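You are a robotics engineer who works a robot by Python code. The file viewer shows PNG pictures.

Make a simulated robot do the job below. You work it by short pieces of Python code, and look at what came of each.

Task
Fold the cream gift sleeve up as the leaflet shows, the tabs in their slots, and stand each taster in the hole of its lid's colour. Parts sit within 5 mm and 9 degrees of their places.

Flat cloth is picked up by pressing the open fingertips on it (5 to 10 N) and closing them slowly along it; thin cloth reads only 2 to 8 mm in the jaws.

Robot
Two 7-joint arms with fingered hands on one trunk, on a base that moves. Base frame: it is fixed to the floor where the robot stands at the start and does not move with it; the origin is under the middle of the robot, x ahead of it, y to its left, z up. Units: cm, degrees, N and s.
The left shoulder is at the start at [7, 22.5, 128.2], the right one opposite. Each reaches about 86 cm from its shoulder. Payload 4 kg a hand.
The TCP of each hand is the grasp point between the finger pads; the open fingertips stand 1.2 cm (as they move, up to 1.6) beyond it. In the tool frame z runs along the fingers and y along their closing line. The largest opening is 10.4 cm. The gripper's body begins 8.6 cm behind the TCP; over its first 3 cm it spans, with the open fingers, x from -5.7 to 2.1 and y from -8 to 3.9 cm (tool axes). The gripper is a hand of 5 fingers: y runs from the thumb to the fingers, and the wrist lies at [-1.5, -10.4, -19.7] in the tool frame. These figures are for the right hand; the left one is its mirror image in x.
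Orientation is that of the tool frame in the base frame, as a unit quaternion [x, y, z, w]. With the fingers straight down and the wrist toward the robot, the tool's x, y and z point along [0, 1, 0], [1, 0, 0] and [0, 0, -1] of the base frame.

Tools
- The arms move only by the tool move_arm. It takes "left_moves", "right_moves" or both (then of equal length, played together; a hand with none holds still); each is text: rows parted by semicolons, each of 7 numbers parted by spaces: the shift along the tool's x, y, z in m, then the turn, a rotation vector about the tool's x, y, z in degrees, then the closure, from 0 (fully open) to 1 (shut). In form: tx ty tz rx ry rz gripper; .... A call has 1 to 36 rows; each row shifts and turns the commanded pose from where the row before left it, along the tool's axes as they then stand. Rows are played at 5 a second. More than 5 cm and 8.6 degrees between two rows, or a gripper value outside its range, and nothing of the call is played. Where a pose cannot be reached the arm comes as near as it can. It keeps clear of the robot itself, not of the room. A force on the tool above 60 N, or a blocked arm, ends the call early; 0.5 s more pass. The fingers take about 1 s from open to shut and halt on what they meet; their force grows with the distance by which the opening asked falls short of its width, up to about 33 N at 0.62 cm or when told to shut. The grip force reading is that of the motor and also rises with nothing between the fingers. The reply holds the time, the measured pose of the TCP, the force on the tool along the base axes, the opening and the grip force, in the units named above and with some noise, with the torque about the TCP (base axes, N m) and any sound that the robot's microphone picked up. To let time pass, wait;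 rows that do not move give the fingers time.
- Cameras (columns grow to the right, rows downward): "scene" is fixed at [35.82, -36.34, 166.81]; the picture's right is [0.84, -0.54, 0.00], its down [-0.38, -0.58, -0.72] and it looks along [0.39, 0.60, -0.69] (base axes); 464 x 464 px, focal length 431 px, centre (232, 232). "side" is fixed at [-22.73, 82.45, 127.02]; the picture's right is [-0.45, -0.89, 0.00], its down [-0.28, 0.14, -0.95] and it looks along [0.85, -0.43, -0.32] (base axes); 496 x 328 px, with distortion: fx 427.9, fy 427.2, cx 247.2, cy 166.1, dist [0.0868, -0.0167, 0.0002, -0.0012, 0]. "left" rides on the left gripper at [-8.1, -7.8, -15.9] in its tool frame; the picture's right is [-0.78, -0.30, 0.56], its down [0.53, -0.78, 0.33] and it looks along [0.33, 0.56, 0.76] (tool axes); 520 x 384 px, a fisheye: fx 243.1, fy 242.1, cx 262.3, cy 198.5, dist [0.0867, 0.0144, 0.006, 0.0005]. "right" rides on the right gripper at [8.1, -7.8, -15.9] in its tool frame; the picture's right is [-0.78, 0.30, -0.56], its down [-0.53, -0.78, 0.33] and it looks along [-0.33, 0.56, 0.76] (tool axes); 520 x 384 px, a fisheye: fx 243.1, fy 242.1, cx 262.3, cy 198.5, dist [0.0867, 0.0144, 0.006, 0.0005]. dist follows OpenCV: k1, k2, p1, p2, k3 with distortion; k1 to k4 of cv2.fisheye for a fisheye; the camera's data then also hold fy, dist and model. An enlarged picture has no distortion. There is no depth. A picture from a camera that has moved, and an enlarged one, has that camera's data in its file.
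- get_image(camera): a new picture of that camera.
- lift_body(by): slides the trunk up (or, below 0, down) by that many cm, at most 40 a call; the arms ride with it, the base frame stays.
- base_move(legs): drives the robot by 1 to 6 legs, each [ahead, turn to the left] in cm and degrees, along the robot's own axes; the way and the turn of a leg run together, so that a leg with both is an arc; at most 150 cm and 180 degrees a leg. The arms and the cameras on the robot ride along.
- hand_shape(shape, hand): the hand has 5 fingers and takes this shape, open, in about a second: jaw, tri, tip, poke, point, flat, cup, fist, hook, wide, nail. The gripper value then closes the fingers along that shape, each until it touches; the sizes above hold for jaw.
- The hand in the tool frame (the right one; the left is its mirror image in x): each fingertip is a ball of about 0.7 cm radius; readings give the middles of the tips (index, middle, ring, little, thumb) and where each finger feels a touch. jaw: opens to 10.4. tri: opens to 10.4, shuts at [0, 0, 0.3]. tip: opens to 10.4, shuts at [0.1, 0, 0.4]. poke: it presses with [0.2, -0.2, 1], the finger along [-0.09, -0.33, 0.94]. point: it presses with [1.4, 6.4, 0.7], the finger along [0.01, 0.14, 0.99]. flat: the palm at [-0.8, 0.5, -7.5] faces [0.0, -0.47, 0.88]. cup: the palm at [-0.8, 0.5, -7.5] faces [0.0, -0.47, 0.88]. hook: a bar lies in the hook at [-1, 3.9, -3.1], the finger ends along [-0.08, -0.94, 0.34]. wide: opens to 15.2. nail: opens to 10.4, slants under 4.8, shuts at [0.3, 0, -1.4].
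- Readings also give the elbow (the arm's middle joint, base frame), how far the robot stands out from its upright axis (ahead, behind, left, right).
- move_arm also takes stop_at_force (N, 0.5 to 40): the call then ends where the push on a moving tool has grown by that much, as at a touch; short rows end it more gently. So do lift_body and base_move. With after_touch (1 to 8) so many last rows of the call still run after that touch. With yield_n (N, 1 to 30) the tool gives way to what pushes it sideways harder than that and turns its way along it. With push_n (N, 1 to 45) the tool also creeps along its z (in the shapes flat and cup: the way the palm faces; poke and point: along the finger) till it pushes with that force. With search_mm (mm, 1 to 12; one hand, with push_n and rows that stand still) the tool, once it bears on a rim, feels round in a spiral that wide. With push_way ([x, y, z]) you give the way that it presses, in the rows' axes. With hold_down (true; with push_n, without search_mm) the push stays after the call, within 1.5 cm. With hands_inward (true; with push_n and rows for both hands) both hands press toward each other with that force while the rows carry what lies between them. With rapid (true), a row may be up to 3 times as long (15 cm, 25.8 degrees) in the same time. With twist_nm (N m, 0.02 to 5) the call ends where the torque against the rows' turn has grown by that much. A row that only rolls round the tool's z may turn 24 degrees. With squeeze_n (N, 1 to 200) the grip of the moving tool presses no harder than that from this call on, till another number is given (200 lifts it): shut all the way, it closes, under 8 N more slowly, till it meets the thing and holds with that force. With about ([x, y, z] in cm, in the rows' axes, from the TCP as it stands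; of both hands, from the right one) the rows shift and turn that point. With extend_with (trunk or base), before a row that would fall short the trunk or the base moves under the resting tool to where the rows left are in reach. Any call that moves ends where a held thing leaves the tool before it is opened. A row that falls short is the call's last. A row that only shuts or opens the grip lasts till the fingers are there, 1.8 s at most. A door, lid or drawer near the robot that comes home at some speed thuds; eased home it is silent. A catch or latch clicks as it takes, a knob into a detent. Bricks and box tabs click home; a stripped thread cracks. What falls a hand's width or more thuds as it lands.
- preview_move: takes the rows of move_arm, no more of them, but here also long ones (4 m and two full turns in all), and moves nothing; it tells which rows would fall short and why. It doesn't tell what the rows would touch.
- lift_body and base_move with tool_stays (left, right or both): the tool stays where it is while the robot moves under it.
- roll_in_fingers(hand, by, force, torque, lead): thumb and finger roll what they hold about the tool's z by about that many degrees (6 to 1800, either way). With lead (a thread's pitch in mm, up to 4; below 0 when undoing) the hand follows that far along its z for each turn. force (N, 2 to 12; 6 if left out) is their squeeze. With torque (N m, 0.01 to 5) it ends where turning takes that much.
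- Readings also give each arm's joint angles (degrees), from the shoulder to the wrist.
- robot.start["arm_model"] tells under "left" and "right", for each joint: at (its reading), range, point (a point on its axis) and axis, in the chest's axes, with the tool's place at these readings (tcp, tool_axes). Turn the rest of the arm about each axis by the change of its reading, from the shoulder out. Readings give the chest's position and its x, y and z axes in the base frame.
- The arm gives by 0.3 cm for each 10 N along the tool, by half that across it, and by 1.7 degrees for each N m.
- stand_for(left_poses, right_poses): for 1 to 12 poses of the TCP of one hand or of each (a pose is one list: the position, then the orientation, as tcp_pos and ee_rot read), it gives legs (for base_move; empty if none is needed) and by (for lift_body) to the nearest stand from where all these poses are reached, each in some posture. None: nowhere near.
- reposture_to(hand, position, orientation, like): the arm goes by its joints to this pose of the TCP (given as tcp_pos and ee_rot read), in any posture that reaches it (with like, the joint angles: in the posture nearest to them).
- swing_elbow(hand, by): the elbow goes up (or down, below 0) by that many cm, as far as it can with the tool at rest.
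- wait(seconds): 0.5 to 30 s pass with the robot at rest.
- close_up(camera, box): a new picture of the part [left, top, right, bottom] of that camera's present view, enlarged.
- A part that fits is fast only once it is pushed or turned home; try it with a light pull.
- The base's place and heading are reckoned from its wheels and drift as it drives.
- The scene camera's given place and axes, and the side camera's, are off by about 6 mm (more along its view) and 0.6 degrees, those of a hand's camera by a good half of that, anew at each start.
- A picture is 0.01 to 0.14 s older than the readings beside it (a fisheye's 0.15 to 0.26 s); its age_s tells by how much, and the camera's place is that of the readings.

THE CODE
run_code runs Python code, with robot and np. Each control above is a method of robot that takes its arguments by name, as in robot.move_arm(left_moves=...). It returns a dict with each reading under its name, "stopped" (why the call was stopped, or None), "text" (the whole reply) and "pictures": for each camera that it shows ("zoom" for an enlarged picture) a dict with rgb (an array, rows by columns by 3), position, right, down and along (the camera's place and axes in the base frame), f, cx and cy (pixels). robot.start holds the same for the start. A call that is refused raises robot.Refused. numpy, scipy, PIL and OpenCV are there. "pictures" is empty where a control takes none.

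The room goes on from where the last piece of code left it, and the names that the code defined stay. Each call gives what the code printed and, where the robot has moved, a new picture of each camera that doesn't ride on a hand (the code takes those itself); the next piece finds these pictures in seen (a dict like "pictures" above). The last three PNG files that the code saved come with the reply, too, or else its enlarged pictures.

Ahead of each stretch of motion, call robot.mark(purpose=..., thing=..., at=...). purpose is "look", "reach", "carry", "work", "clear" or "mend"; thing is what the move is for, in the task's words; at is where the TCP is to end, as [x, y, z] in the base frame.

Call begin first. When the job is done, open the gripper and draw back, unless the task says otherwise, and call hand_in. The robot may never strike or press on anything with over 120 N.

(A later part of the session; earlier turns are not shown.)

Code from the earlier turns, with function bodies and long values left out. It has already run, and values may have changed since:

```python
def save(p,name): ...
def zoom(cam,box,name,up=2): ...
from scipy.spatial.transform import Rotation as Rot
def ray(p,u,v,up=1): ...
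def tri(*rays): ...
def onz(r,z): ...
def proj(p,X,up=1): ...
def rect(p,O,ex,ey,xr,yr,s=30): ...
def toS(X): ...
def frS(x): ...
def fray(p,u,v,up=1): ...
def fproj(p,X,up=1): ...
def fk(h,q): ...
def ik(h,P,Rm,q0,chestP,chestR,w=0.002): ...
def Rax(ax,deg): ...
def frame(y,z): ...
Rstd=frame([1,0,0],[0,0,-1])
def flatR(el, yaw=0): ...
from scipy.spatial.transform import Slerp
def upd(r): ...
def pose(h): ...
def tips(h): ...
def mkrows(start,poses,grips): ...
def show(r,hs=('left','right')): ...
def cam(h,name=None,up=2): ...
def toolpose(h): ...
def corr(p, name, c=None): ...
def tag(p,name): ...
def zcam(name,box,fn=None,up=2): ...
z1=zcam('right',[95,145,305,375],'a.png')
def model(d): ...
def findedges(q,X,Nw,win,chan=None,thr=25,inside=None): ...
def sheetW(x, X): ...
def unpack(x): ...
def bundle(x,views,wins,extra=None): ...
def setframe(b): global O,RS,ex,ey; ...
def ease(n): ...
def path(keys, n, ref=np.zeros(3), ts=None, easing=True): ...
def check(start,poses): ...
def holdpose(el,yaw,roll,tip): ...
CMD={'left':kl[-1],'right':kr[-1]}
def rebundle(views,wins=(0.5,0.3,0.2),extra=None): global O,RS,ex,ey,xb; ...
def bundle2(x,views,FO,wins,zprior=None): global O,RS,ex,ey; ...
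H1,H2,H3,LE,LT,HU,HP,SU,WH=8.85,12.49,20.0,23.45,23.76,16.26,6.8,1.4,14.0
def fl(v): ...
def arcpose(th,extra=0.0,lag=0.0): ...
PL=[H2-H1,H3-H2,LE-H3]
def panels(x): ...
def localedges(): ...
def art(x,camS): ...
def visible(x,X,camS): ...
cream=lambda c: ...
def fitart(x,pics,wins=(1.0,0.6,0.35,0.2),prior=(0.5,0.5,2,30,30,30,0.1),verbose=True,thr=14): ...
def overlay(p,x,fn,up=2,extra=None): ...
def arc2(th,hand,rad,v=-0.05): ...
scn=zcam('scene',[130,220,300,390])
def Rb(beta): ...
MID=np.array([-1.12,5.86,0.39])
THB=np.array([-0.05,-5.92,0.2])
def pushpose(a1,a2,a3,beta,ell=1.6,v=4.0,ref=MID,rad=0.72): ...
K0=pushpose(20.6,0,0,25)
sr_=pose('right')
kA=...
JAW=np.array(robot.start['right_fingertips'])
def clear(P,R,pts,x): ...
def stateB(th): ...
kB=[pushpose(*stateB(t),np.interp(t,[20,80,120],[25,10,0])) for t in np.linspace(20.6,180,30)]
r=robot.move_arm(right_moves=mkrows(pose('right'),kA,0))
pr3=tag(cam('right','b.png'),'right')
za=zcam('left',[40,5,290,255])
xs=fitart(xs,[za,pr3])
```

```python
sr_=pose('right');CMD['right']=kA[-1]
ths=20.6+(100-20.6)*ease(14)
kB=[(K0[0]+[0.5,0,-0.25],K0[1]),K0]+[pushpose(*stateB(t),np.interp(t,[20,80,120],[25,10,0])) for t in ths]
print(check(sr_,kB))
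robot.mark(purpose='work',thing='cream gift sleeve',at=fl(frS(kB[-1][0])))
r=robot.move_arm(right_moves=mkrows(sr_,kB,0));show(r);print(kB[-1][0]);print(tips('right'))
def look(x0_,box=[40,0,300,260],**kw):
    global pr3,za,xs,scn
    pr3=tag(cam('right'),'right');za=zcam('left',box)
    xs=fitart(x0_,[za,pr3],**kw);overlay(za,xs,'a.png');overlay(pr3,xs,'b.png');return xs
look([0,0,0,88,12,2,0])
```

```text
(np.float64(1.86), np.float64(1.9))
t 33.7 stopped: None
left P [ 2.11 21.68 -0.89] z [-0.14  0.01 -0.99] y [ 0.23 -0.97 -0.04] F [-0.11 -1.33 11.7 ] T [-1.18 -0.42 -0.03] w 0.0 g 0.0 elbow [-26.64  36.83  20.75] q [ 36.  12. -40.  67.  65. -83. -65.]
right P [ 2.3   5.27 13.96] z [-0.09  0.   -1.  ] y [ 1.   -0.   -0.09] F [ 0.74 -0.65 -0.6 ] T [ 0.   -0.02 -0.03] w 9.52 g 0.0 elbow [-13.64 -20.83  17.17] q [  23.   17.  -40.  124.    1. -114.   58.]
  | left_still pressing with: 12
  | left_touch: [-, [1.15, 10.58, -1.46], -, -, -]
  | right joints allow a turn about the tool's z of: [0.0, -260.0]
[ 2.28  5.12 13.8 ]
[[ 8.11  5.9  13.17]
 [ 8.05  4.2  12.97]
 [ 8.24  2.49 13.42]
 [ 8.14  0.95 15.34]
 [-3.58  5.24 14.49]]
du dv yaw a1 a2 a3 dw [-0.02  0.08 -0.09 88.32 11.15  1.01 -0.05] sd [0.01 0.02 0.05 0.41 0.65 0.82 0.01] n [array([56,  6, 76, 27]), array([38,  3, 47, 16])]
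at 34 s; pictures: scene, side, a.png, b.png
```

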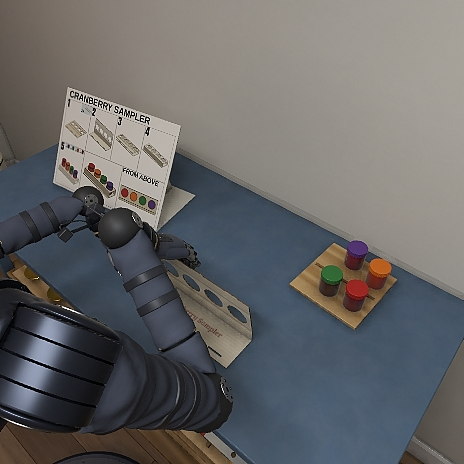

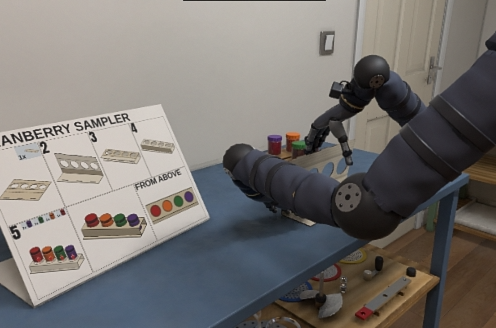

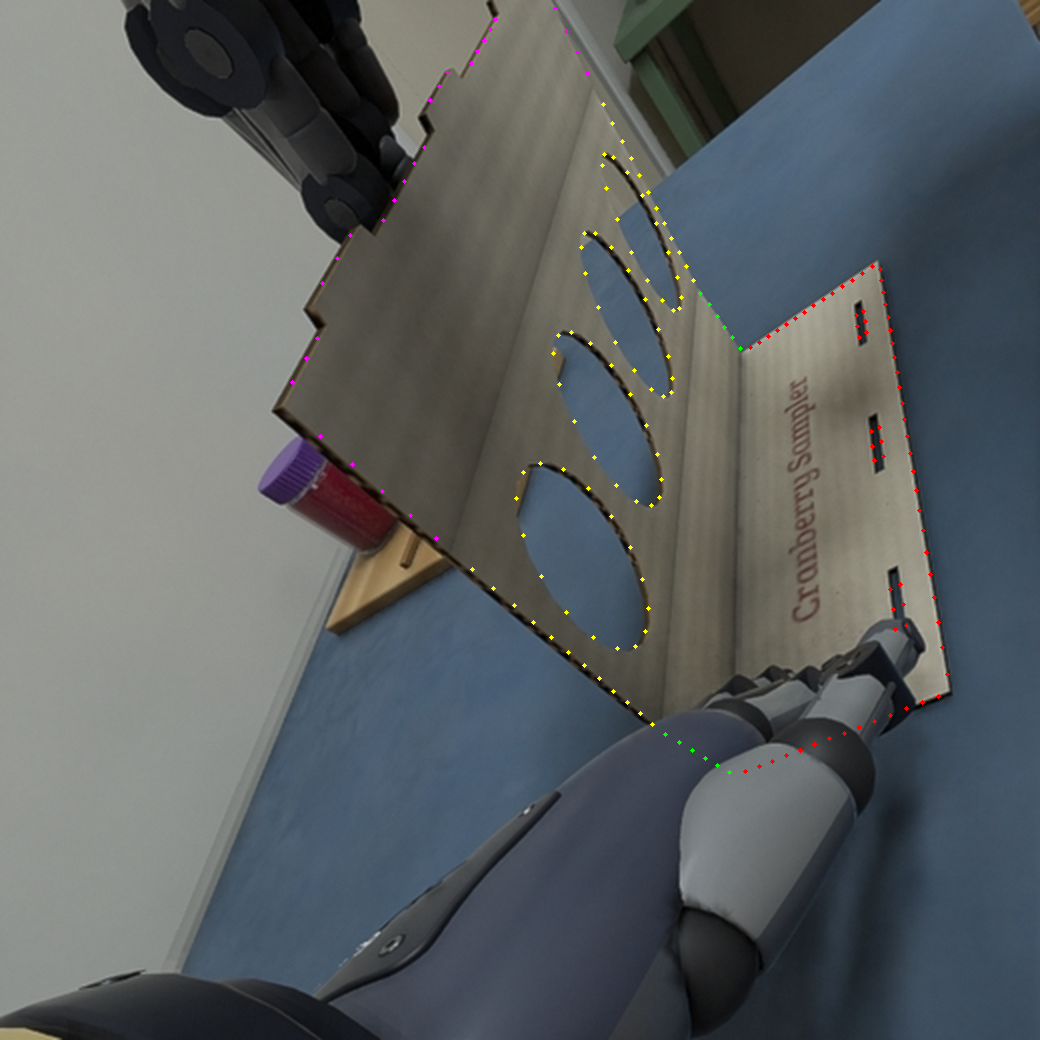

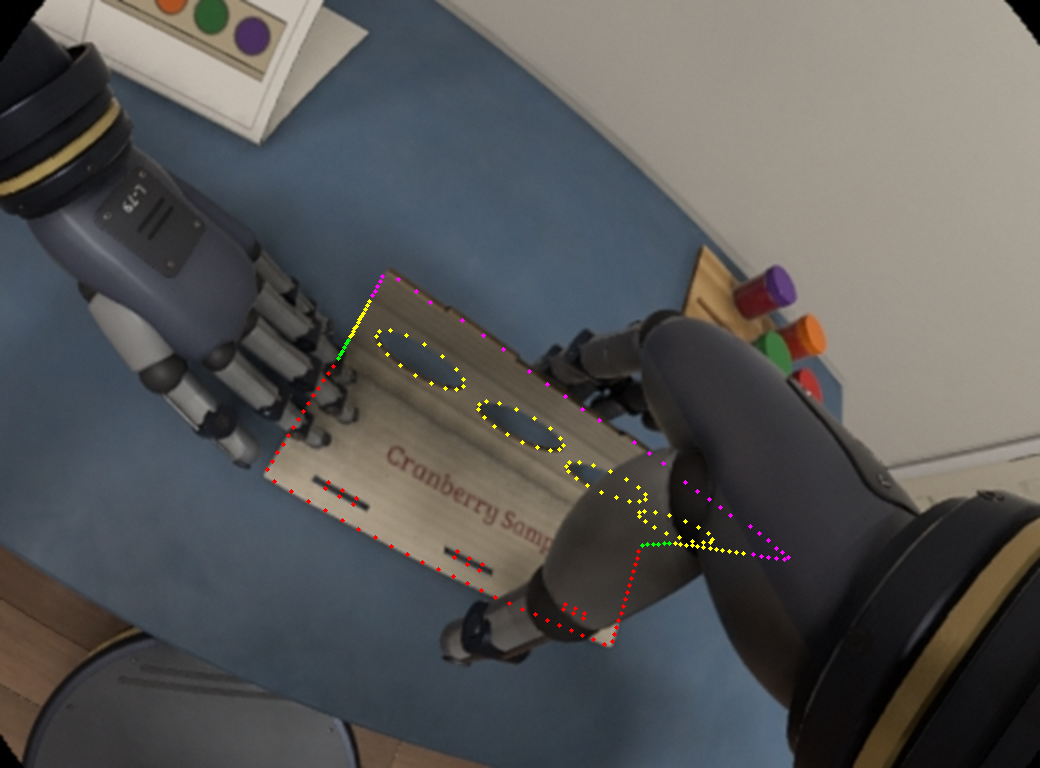

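```python
sr_=pose('right')
def stateC(th):
    a1=min(98,th-12);return a1,th-a1,2.5
ths=100+(142-100)*ease(8)
kC=[pushpose(*stateC(t),np.interp(t,[20,80,120],[25,10,0])) for t in ths]
print(check(sr_,kC))
robot.mark(purpose='work',thing='cream gift sleeve',at=fl(frS(kC[-1][0])))
r=robot.move_arm(right_moves=mkrows(kB[-1],kC,0));show(r);print(kC[-1][0]);print(tips('right'))
look([0,0,0,98,44,2,0],box=[100,0,360,260])
```

```text
(np.float64(1.24), np.float64(1.57))
t 36.2 stopped: None
left P [ 2.01 21.68 -0.96] z [-0.14  0.01 -0.99] y [ 0.22 -0.97 -0.04] F [-3.49  0.58 11.5 ] T [-1.29 -0.56 -0.05] w 0.0 g 0.1 elbow [-26.64  36.83  20.75] q [ 35.  12. -40.  67.  65. -83. -66.]
right P [-4.42  5.1  10.28] z [ 0.  0. -1.] y [ 1. -0.  0.] F [ 0.99 -0.84  0.6 ] T [-0.02 -0.05 -0.02] w 9.44 g 0.1 elbow [-18.27 -23.48  15.57] q [  14.   19.  -52.  131.  -13. -112.   66.]
  | left_still pressing with: 12
  | left_touch: [-, [1.23, 10.69, -1.65], [3.74, 8.86, -3.87], -, -]
  | right_touch: [[0.61, 4.86, 1.01], -, -, -, -]
  | right joints allow a turn about the tool's z of: [30.0, -290.0]
[-4.45  5.12 10.26]
[[  0.9    5.72   9.93]
 [  1.39   4.03   9.83]
 [  1.54   2.31  10.3 ]
 [  1.26   0.79  12.21]
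 [-10.28   5.15  10.17]]
du dv yaw a1 a2 a3 dw [ -0.07   0.18  -0.26 106.21  35.17   0.95  -0.1 ] sd [0.02 0.02 0.07 0.65 1.   0.79 0.02] n [array([52,  0, 42, 17]), array([35,  0, 36, 14])]
at 37 s; pictures: scene, side, a.png, b.png
```

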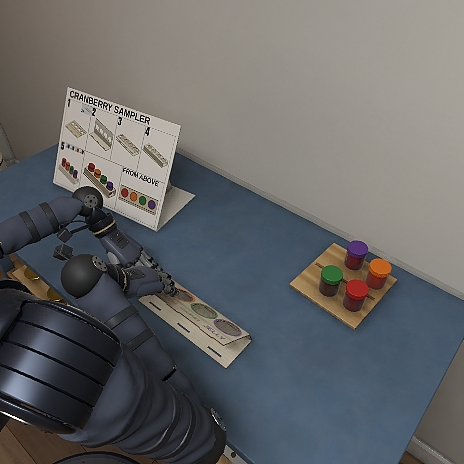

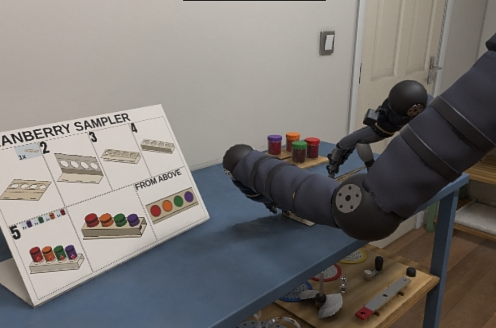

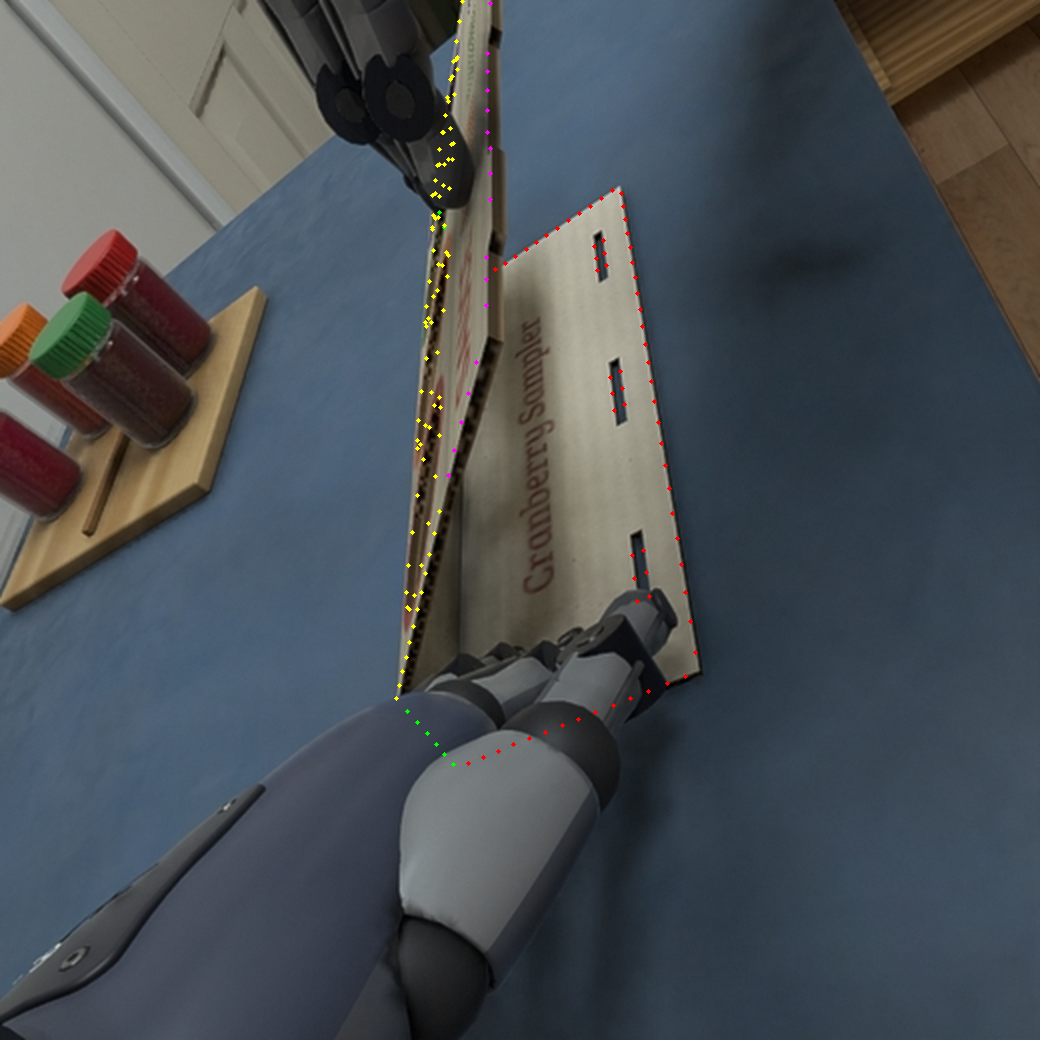

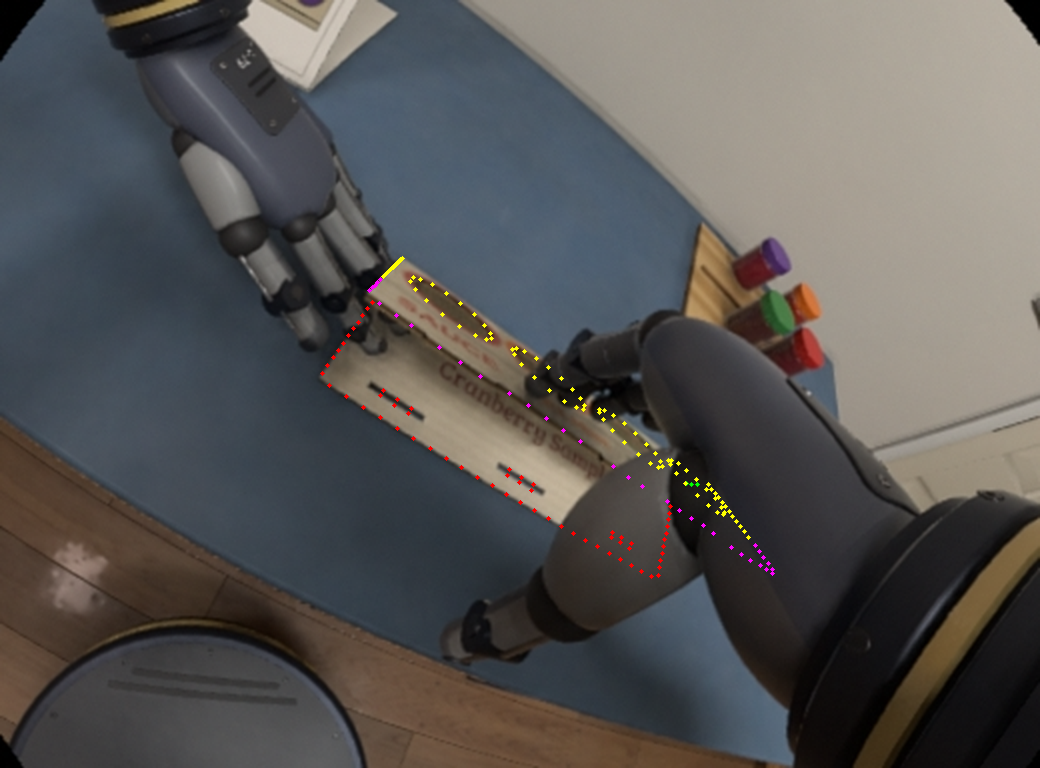

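```python
sr_=pose('right')
e=ease(7);ths=142+(177-142)*e
kD=[pushpose(106,t-106,2,0,ell=1.75+0.2*f_) for t,f_ in zip(ths,e)]
print(check(kC[-1],kD),kC[-1][0],[k[0] for k in kD])
robot.mark(purpose='work',thing='cream gift sleeve',at=fl(frS(kD[-1][0])))
r=robot.move_arm(right_moves=mkrows(kC[-1],kD,0));show(r);print(kD[-1][0]);print(tips('right'));print(tips('left'))
look([0,0.1,0,106,68,5,0],box=[130,0,340,210])
```

```text
(np.float64(1.07), 0) [-4.45  5.12 10.26] [array([-5.1 ,  5.12,  9.71]), array([-5.57,  5.12,  9.06]), array([-6.07,  5.12,  8.19]), array([-6.49,  5.12,  7.21]), array([-6.79,  5.12,  6.25]), array([-6.94,  5.12,  5.48]), array([-7.  ,  5.12,  5.03])]
t 38.6 stopped: None
left P [ 2.07 21.95 -1.12] z [-0.14  0.01 -0.99] y [ 0.23 -0.97 -0.04] F [-0.92  2.39  9.9 ] T [-1.53 -0.48  0.01] w 0.0 g 0.1 elbow [-26.64  36.83  20.75] q [ 35.  12. -39.  67.  65. -82. -66.]
right P [-6.94  5.23  5.39] z [ 0. -0. -1.] y [ 1. -0.  0.] F [1.01 0.21 3.8 ] T [-0.04 -0.28 -0.04] w 9.47 g 0.1 elbow [-21.1  -25.41  15.06] q [   8.   21.  -58.  127.  -19. -104.   72.]
  | left_still pressing with: 12
  | left_touch: [-, [0.98, 10.83, -1.77], [3.78, 10.14, -2.51], -, -]
  | right_touch: [[0.74, 5.12, 1.14], [-0.95, 6.47, 0.99], -, -, -]
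  | right joints allow a turn about the tool's z of: [40.0, -310.0]
[-7.    5.12  5.03]
[[ -1.99   5.79   4.96]
 [ -0.78   4.1    5.13]
 [ -0.98   2.44   5.44]
 [ -1.27   0.92   7.36]
 [-12.8    5.27   5.26]]
[[ 3.42 12.61  0.81]
 [ 5.81 11.69  0.39]
 [ 8.03 13.    0.56]
 [ 9.47 16.11  1.12]
 [ 0.18 15.57  3.89]]
du dv yaw a1 a2 a3 dw [ 0.04  0.05 -0.15 94.34 80.22 13.95 -0.05] sd [0.04 0.02 0.12 0.75 1.04 1.89 0.02] n [array([15,  0, 33, 20]), array([ 8,  0, 12, 16])]
at 39 s; pictures: scene, side, a.png, b.png
```

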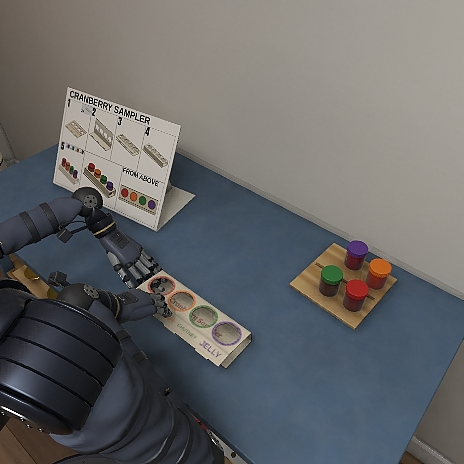

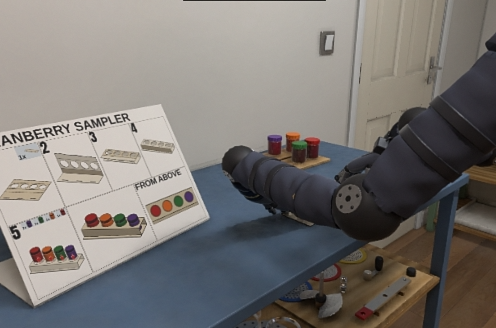

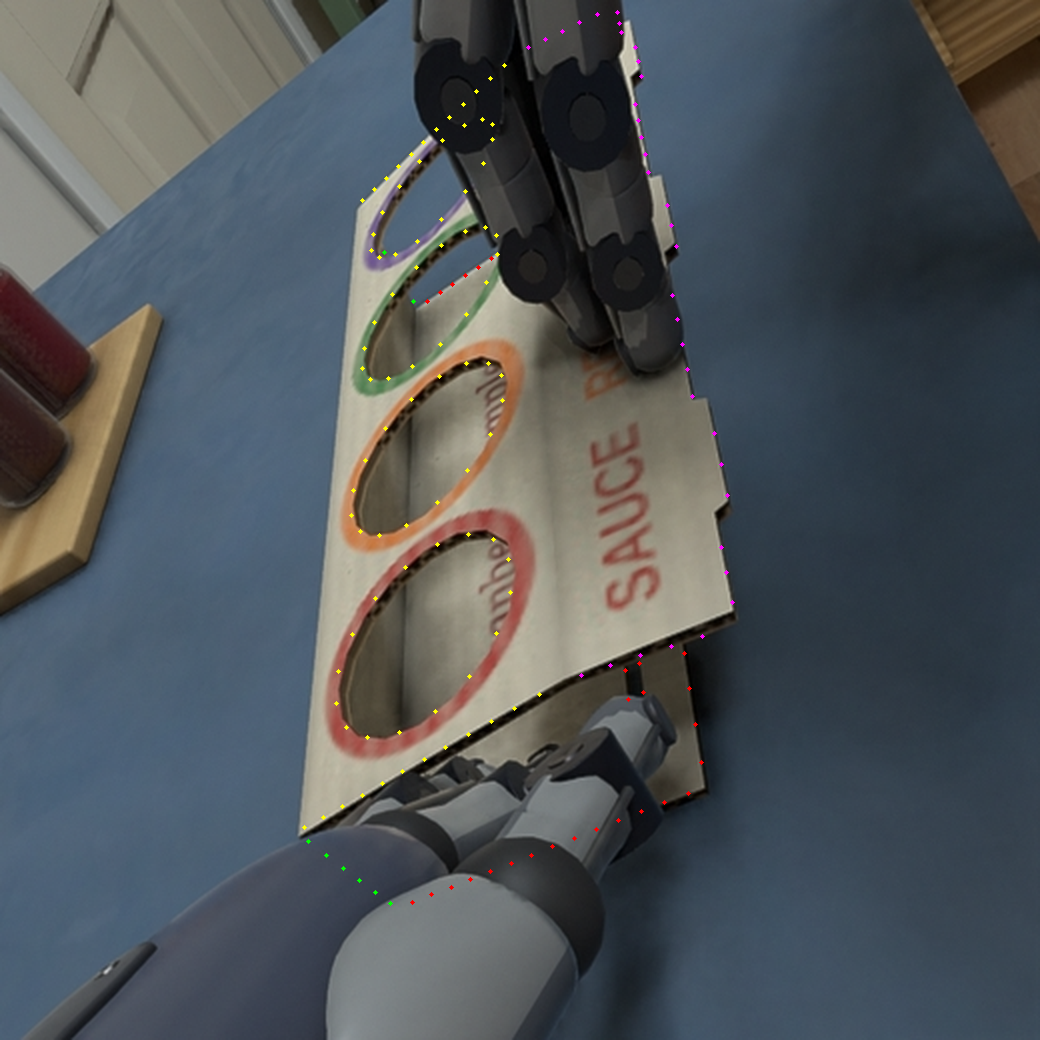

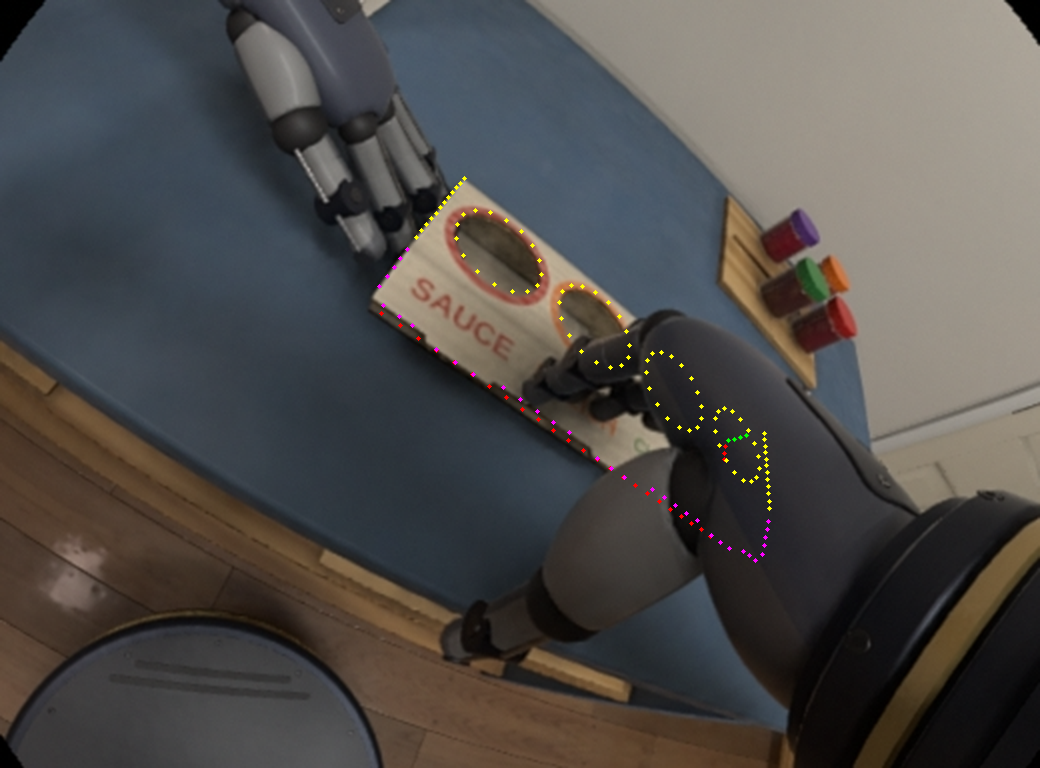

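```python
# thumb joints in the tool frame, from the earlier hand picture
cpos=np.array([8.1,-7.8,-15.9]);cB=np.array([[-0.78,0.30,-0.56],[-0.53,-0.78,0.33],[-0.33,0.56,0.76]]).T
Pt,Rt=toolpose('right');pp=tag(cam('right'),'right');cposT=Rt.T@(corr(pp,'right')['position']-Pt);cBT=Rt.T@np.stack([corr(pp,'right')[k] for k in('right','down','along')],1)
def toolray(p,u,v,up=2):
    u=(u+.5)/up-.5;v=(v+.5)/up-.5;d=cBT@np.array([(u-p['cx'])/p['f'],(v-p['cy'])/p['f'],1]);return cposT,d
for nme,px,xx in[('tip',(702,690),0),('IP',(733,640),0.8),('MCP',(890,590),0)]:
    o,d=toolray(z1,*px);print(nme,o+d*(xx-o[0])/d[0])
def thumbpose(a1,a2,a3,beta,d3,v=6.0,rad=0.75):
    o,t,n,_=panels([0,0,0,a1,a2,a3,0])[3];R=Rb(beta);c=o+d3*t-(rad+0.125)*n;c[1]=v;return c-R@THB,R
for s in[(91,65,0,10,2.9),(94,80,10,8,2.9),(93,81.5,50,-3,2.65),(89,85.5,95.5,-12,2.4)]:
    P,R=thumbpose(*s);print(s,'thumb',P+R@THB,'mid',P+R@MID,'wrist',P+R@np.array([-1.5,-10.4,-19.7]),'cam',P+R@cpos)
```

```text
tip [ 0.   -6.27  0.46]
IP [ 0.8  -5.62 -1.59]
MCP [ 0.   -4.53 -4.34]
(91, 65, 0, 10, 2.9) thumb [-0.37  6.    8.55] mid [11.2   4.93  6.32] wrist [-1.32  4.55 28.92] cam [ 0.58 14.15 24.73]
(94, 80, 10, 8, 2.9) thumb [-1.83  6.    4.96] mid [9.81 4.93 3.13] wrist [-3.49  4.55 25.29] cam [-1.45 14.15 21.17]
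(93, 81.5, 50, -3, 2.65) thumb [-1.32  6.    3.  ] mid [10.45  4.93  3.42] wrist [-6.83  4.55 22.63] cam [-4.04 14.15 18.98]
(89, 85.5, 95.5, -12, 2.4) thumb [0.56 6.   1.83] mid [12.13  4.93  4.1 ] wrist [-7.96  4.55 20.37] cam [-4.62 14.15 17.19]
at 41 s; pictures: none, as the robot has not moved
```

```python
sr_=pose('right');S0=kD[-1]
VT=6.2
T0=thumbpose(91,65,0,0,3.0,VT)
k1=path([S0,(S0[0]+[1.2,0.2,3.6],S0[1]),(S0[0]+[6.0,0.7,5.3],S0[1]),(T0[0]+[-0.5,0,0.9],T0[1]),T0],11)
xr=np.array([0,0,0,91,65,0,0.])
print(check(S0,k1),[round(clear(P,R,JAW,xr),1) for P,R in k1])
robot.mark(purpose='reach',thing='cream gift sleeve',at=fl(frS(k1[-2][0])))
k1=path([S0,(S0[0]+[1.2,0.2,3.6],S0[1]),(S0[0]+[6.0,0.7,5.3],S0[1]),(T0[0]+[-0.3,0,0.9],T0[1])],10)
r=robot.move_arm(right_moves=mkrows(S0,k1,0));show(r);print(k1[-1][0]);print(tips('right'));print(tips('left'))
cream=lambda c: c[0]>55 and c[0]>c[2]-25
look([0,0.1,0,90,66,0,0],box=[130,0,340,210])
o,t,n,_=panels(xs)[3];print('h3',o,'edge',o+t*PL[2])
```

```text
(np.float64(2.1), 0) [np.float64(-0.7), np.float64(-0.2), np.float64(-0.4), np.float64(0.8), np.float64(2.3), np.float64(3.4), np.float64(3.0), np.float64(1.5), np.float64(0.7), np.float64(0.5), np.float64(0.0)]
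t 43.6 stopped: None
left P [ 1.98 21.58 -0.81] z [-0.14  0.01 -0.99] y [ 0.22 -0.97 -0.04] F [ 0.14 -1.2  11.5 ] T [-1.16 -0.47 -0.04] w 0.0 g 0.0 elbow [-26.2   36.74  20.55] q [ 36.  12. -40.  67.  65. -83. -65.]
right P [5.25 6.18 9.63] z [-0. -0. -1.] y [ 1.  0. -0.] F [0.06 0.51 0.6 ] T [ 0.03 -0.01 -0.01] w 9.66 g 0.0 elbow [-14.19 -22.32  17.1 ] q [  22.   19.  -44.  117.   -4. -102.   62.]
  | left_still pressing with: 12
  | left_touch: [-, [1.15, 10.45, -1.36], -, -, -]
  | right joints allow a turn about the tool's z of: [40.0, -260.0]
[5.16 6.25 9.69]
[[11.13  6.76  9.31]
 [11.17  5.1   9.22]
 [11.22  3.41  9.64]
 [10.95  1.89 11.56]
 [-0.7   6.11  9.53]]
[[ 3.29 12.25  1.03]
 [ 5.61 11.57  0.33]
 [ 7.56 12.85  0.7 ]
 [ 9.34 15.67  1.41]
 [ 0.04 15.19  4.16]]
du dv yaw a1 a2 a3 dw [ -0.07   0.18  -0.28  98.02  60.1  -28.2   -0.1 ] sd [0.02 0.03 0.1  1.05 1.6  1.46 0.03] n [array([50,  0,  3,  5]), array([12,  2, 14, 18])]
h3 [1.31 0.17 6.18] edge [-0.91  0.18  8.82]
at 44 s; pictures: scene, side, a.png, b.png
```

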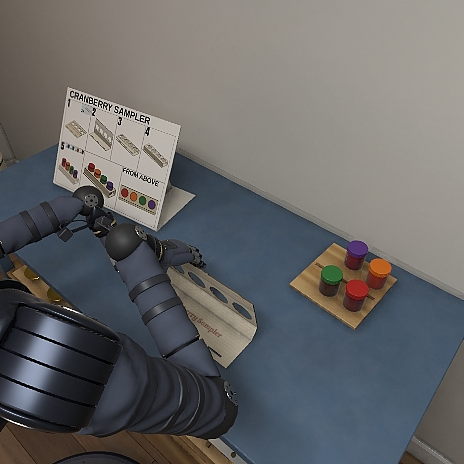

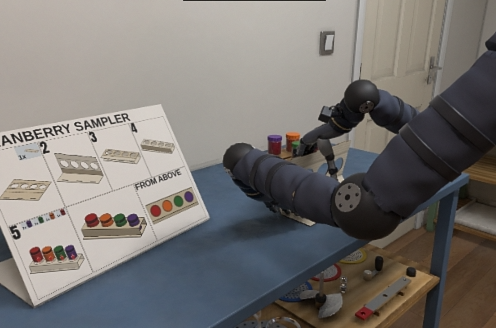

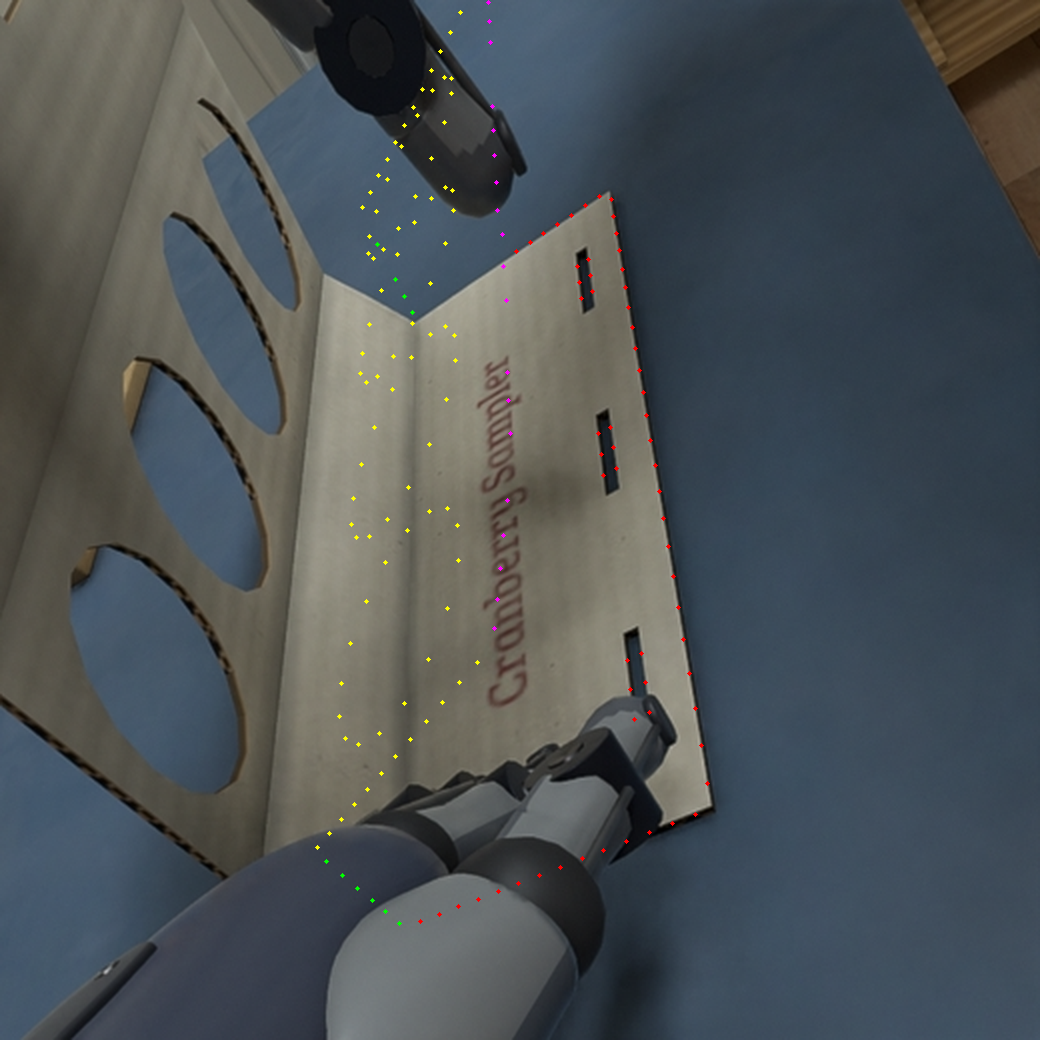

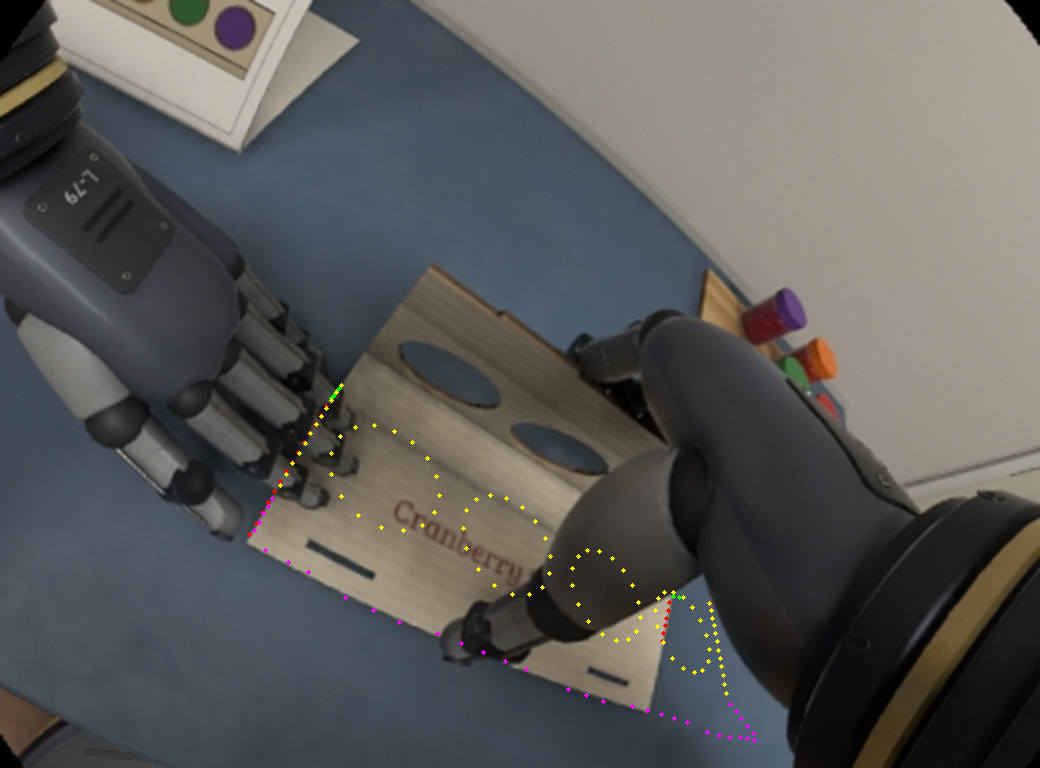

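```python
cream=lambda c: c[0]>55 and c[0]>c[2]+5 and c[1]>0.8*c[0]
pr3=tag(cam('right'),'right');za=zcam('left',[60,0,320,260]);scn=zcam('scene',[130,220,300,390])
best=None
for a1,a2 in[(55,45),(60,45),(50,50),(65,35)]:
    x_=fitart([0,0.15,-0.2,a1,a2,0,-0.05],[za,pr3],wins=(1.2,0.8,0.5,0.3,0.2))
xs=x_;overlay(za,xs,'a.png');overlay(pr3,xs,'b.png');overlay(scn,xs,'c.png')
for o,t,n,_ in panels(xs): print(o,t)
print(o+t*PL[2])
```

```text
du dv yaw a1 a2 a3 dw [-0.14  0.12 -0.39 56.43 45.86  0.63  0.01] sd [0.01 0.02 0.05 0.42 0.62 0.84 0.02] n [array([56,  6, 73, 24]), array([54,  5, 42, 16])]
du dv yaw a1 a2 a3 dw [-0.14  0.12 -0.39 56.43 45.86  0.63  0.01] sd [0.01 0.02 0.05 0.42 0.62 0.84 0.02] n [array([56,  6, 73, 24]), array([54,  5, 42, 16])]
du dv yaw a1 a2 a3 dw [-0.14  0.12 -0.39 56.43 45.87  0.62  0.01] sd [0.01 0.02 0.05 0.42 0.62 0.84 0.02] n [array([56,  6, 73, 24]), array([54,  5, 42, 16])]
du dv yaw a1 a2 a3 dw [-0.14  0.12 -0.39 56.44 45.85  0.64  0.01] sd [0.01 0.02 0.05 0.42 0.62 0.84 0.02] n [array([56,  6, 73, 24]), array([54,  5, 42, 16])]
[-0.14  0.12 -0.11] [ 1.   -0.01  0.  ]
[ 8.71  0.06 -0.11] [ 0.55 -0.    0.83]
[10.73  0.05  2.92] [-0.21  0.    0.98]
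[ 9.13  0.06 10.26] [-0.22  0.    0.97]
[ 8.36  0.06 13.62]
at 46 s; pictures: a.png, b.png, c.png
```

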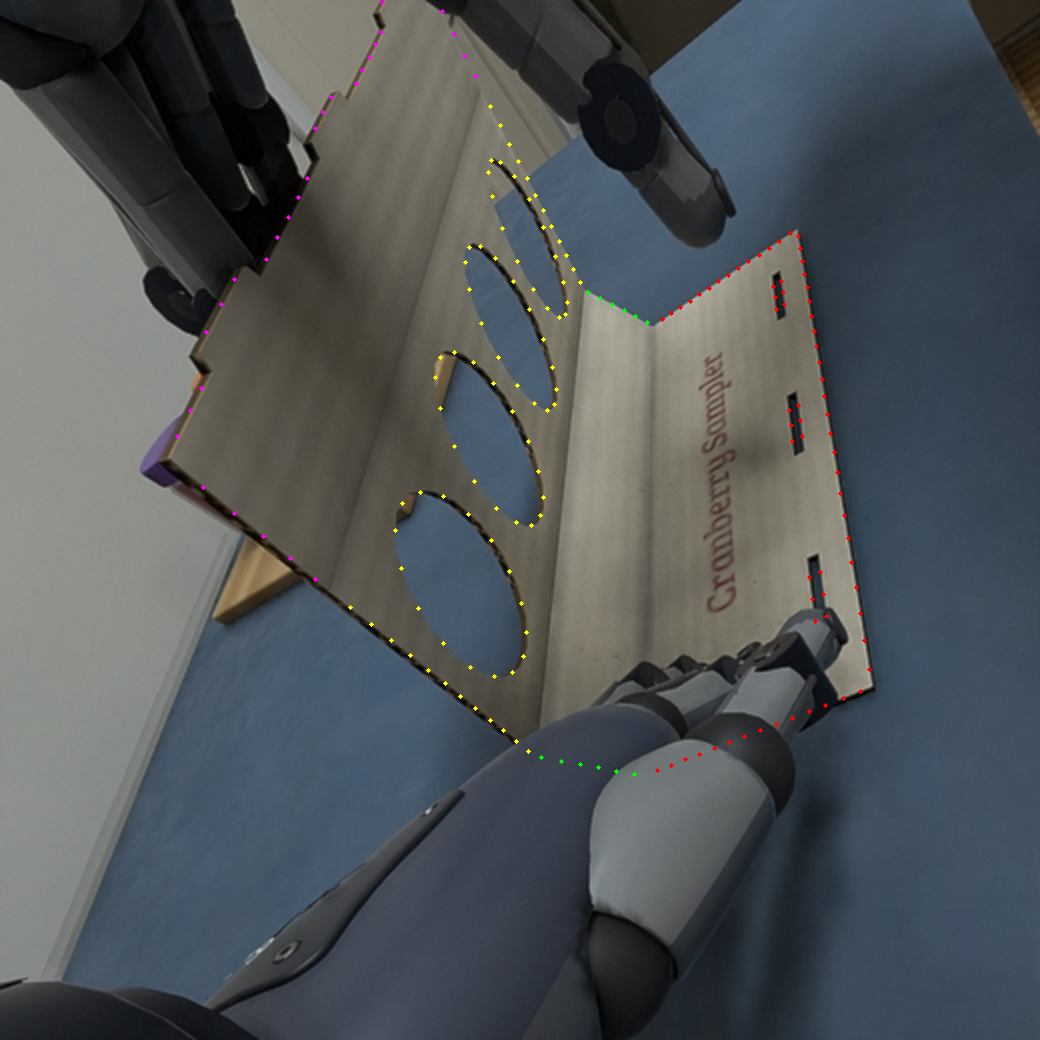

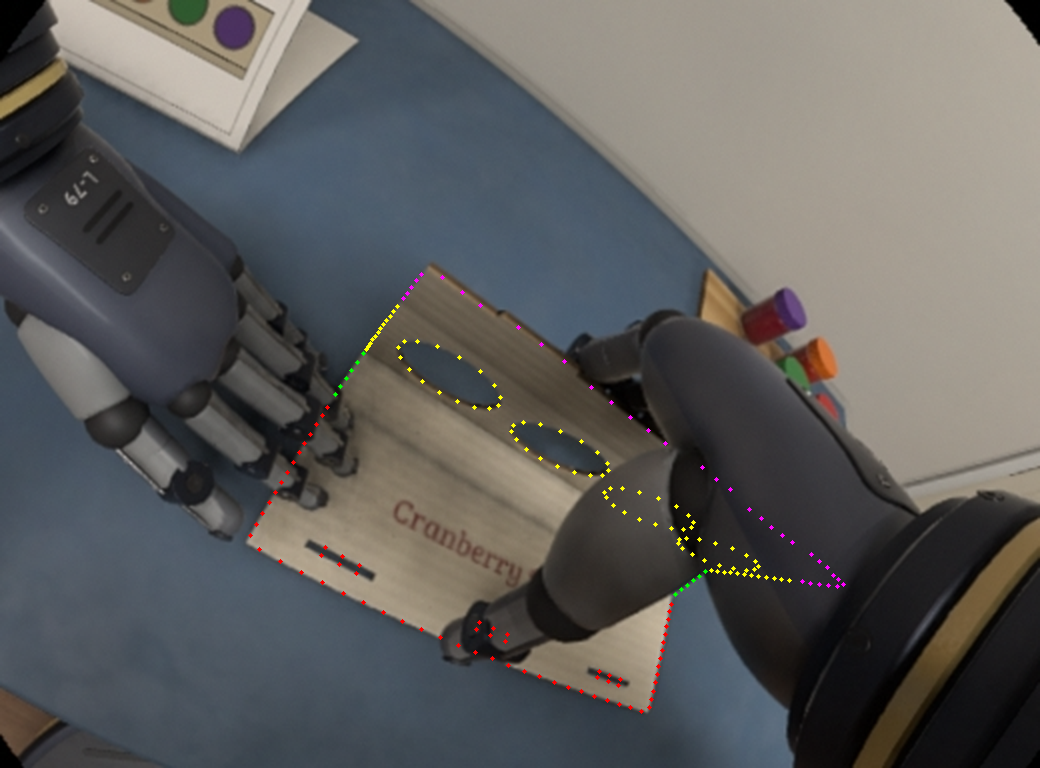

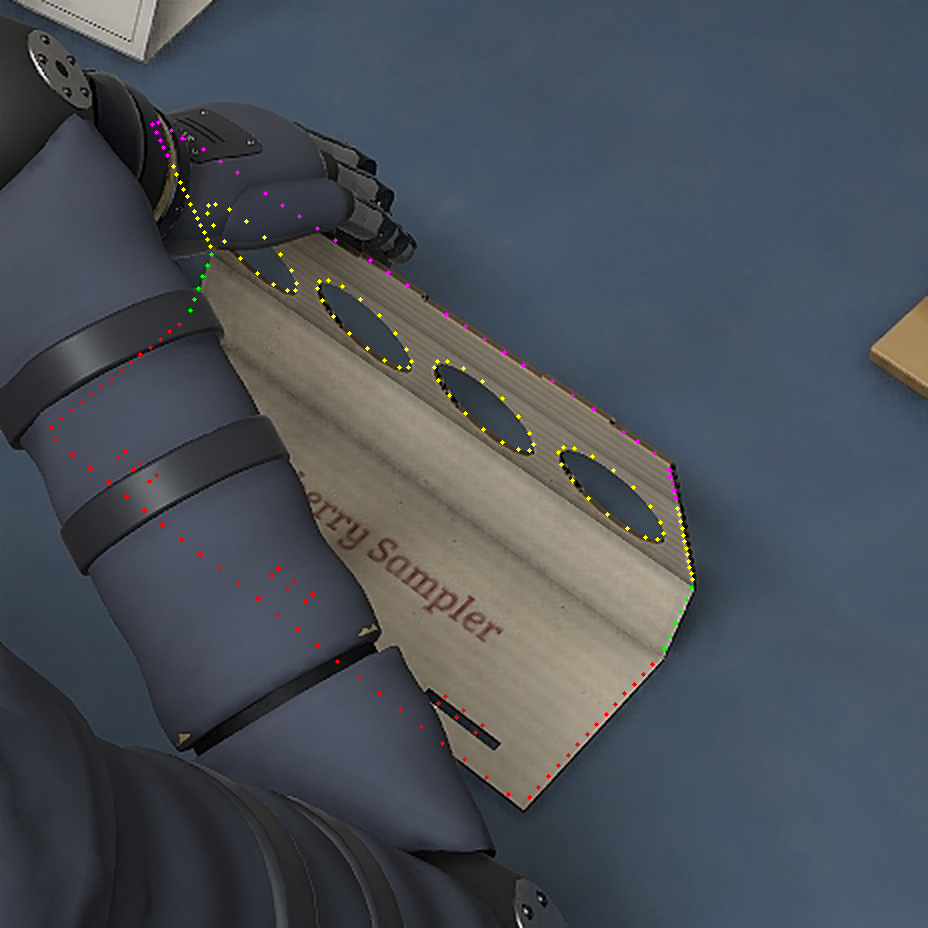

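```python
setframe([xs[0]*0.7,xs[1],xs[6],xs[2]*0.8]);xs=np.array([0,0,0,xs[3],xs[4],xs[5],0])
S0=k1[-1];sr_=pose('right');VT=0.0
T0=thumbpose(56.4,45.9,0.6,6,3.05,VT)
Tn=T0[0]+np.array([0.75,0,0.1])
k2=path([sr_,(sr_[0]+[1.2,-1.0,4.2],Rb(1)),(np.array([10.5,2.6,16.3]),Rb(3)),(Tn+[0.0,0.2,2.2],Rb(5.5)),(Tn,T0[1])],13)
print(check(sr_,k2),[round(clear(P,R,JAW,xs),1) for P,R in k2])
def stE(th):
    d=th-102.3;a1=min(56.4+0.6*d,96);return a1,th-a1,0.6+3*d/70
e=ease(12);k3=[T0]+[thumbpose(*stE(102.3+(168-102.3)*f_),6+4*f_,3.05-0.38*f_,VT) for f_ in e]
print(check(k2[-1],k3));print([np.round((P+R@MID)[[0,2]],1) for P,R in k3]);print([np.round((P+R@THB)[[0,2]],1) for P,R in k3])
pv=robot.preview_move(right_moves=mkrows(sr_,k2+k3,0));print(pv['text'].split('\n')[0])
```

```text
(np.float64(2.19), np.float64(0.74)) [np.float64(0.9), np.float64(1.4), np.float64(2.0), np.float64(2.9), np.float64(4.1), np.float64(4.8), np.float64(3.6), np.float64(2.1), np.float64(1.5), np.float64(1.7), np.float64(1.4), np.float64(1.0), np.float64(0.8)]
(np.float64(1.55), np.float64(0.45))
[array([21.1, 12. ]), array([20.6, 11.9]), array([19.7, 11.8]), array([18.5, 11.5]), array([17.2, 11. ]), array([15.9, 10.3]), array([14.5,  9.5]), array([13.3,  8.5]), array([12.3,  7.4]), array([11.4,  6.3]), array([10.8,  5.3]), array([10.4,  4.6]), array([10.2,  4.1])]
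[array([ 9.4, 13.4]), array([ 8.9, 13.4]), array([ 8. , 13.3]), array([ 6.9, 13. ]), array([ 5.6, 12.6]), array([ 4.2, 12.1]), array([ 2.9, 11.3]), array([ 1.7, 10.4]), array([0.7, 9.4]), array([-0.2,  8.4]), array([-0.8,  7.5]), array([-1.2,  6.8]), array([-1.4,  6.3])]
every row is in reach
at 48 s; pictures: scene, side
```

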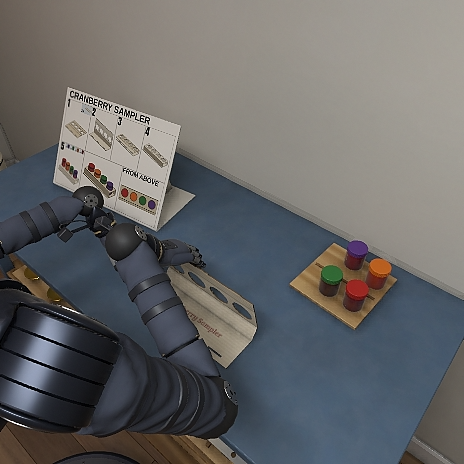

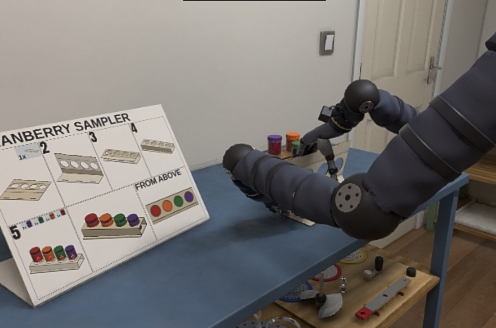

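```python
robot.mark(purpose='mend',thing='cream gift sleeve',at=fl(frS(k2[-1][0])))
r=robot.move_arm(right_moves=mkrows(sr_,k2,0),squeeze_n=12);upd(r);print(r['stopped'],pose('right')[0],k2[-1][0])
robot.mark(purpose='work',thing='cream gift sleeve',at=fl(frS(k3[-1][0])))
r=robot.move_arm(right_moves=mkrows(pose('right'),k3,0));show(r);print(k3[-1][0]);print(tips('right'));print(tips('left'))
cream=lambda c: c[0]>55 and c[0]>c[2]+3 and c[1]>0.8*c[0]
look([0,0,0,96,72,3,0],box=[140,0,340,200])
o,t,n,_=panels(xs)[3];print('h3',o,'d3',(tips('right')[4]-o)@t,'off',-(tips('right')[4]-o)@n)
```

```text
None [15.84  0.16 13.39] [16.09  0.05 13.09]
t 54.8 stopped: None
left P [ 1.96 21.63 -1.03] z [-0.14  0.01 -0.99] y [ 0.23 -0.97 -0.04] F [-0.48  0.46 11.9 ] T [-1.22 -0.45 -0.01] w 0.0 g 0.1 elbow [-26.31  36.48  20.54] q [ 36.  12. -40.  67.  65. -83. -66.]
right P [4.43 0.09 5.43] z [-0.18  0.   -0.98] y [ 0.98 -0.01 -0.18] F [-0.03 -1.46  0.  ] T [-0.03  0.02  0.  ] w 9.48 g 0.0 elbow [-16.96 -26.91  16.59] q [ 14.  25. -34. 116.   6. -98.  56.]
  | left_still pressing with: 12
  | left_touch: [-, [1.15, 10.69, -1.52], [3.27, 9.84, -1.78], -, -]
  | right_touch: [-, -, -, -, [0.06, -5.52, 0.92]]
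  | right joints allow a turn about the tool's z of: [30.0, -240.0]
[4.49 0.05 5.49]
[[10.17  0.64  4.1 ]
 [10.18 -1.02  3.99]
 [10.29 -2.71  4.4 ]
 [10.35 -4.24  6.32]
 [-1.2   0.13  6.2 ]]
[[ 3.3  12.35  0.79]
 [ 5.75 11.58  0.31]
 [ 7.65 12.88  0.52]
 [ 9.34 15.76  1.2 ]
 [ 0.04 15.25  3.95]]
du dv yaw a1 a2 a3 dw [ 0.08 -0.08  0.1  85.34 84.48 -1.48 -0.1 ] sd [0.02 0.02 0.08 0.53 0.67 1.32 0.03] n [array([30,  1, 37, 26]), array([ 1,  0, 16, 34])]
h3 [ 1.83 -0.08  4.73] d3 3.2670211830269826 off 0.8203955483567161
at 55 s; pictures: scene, side, a.png, b.png
```

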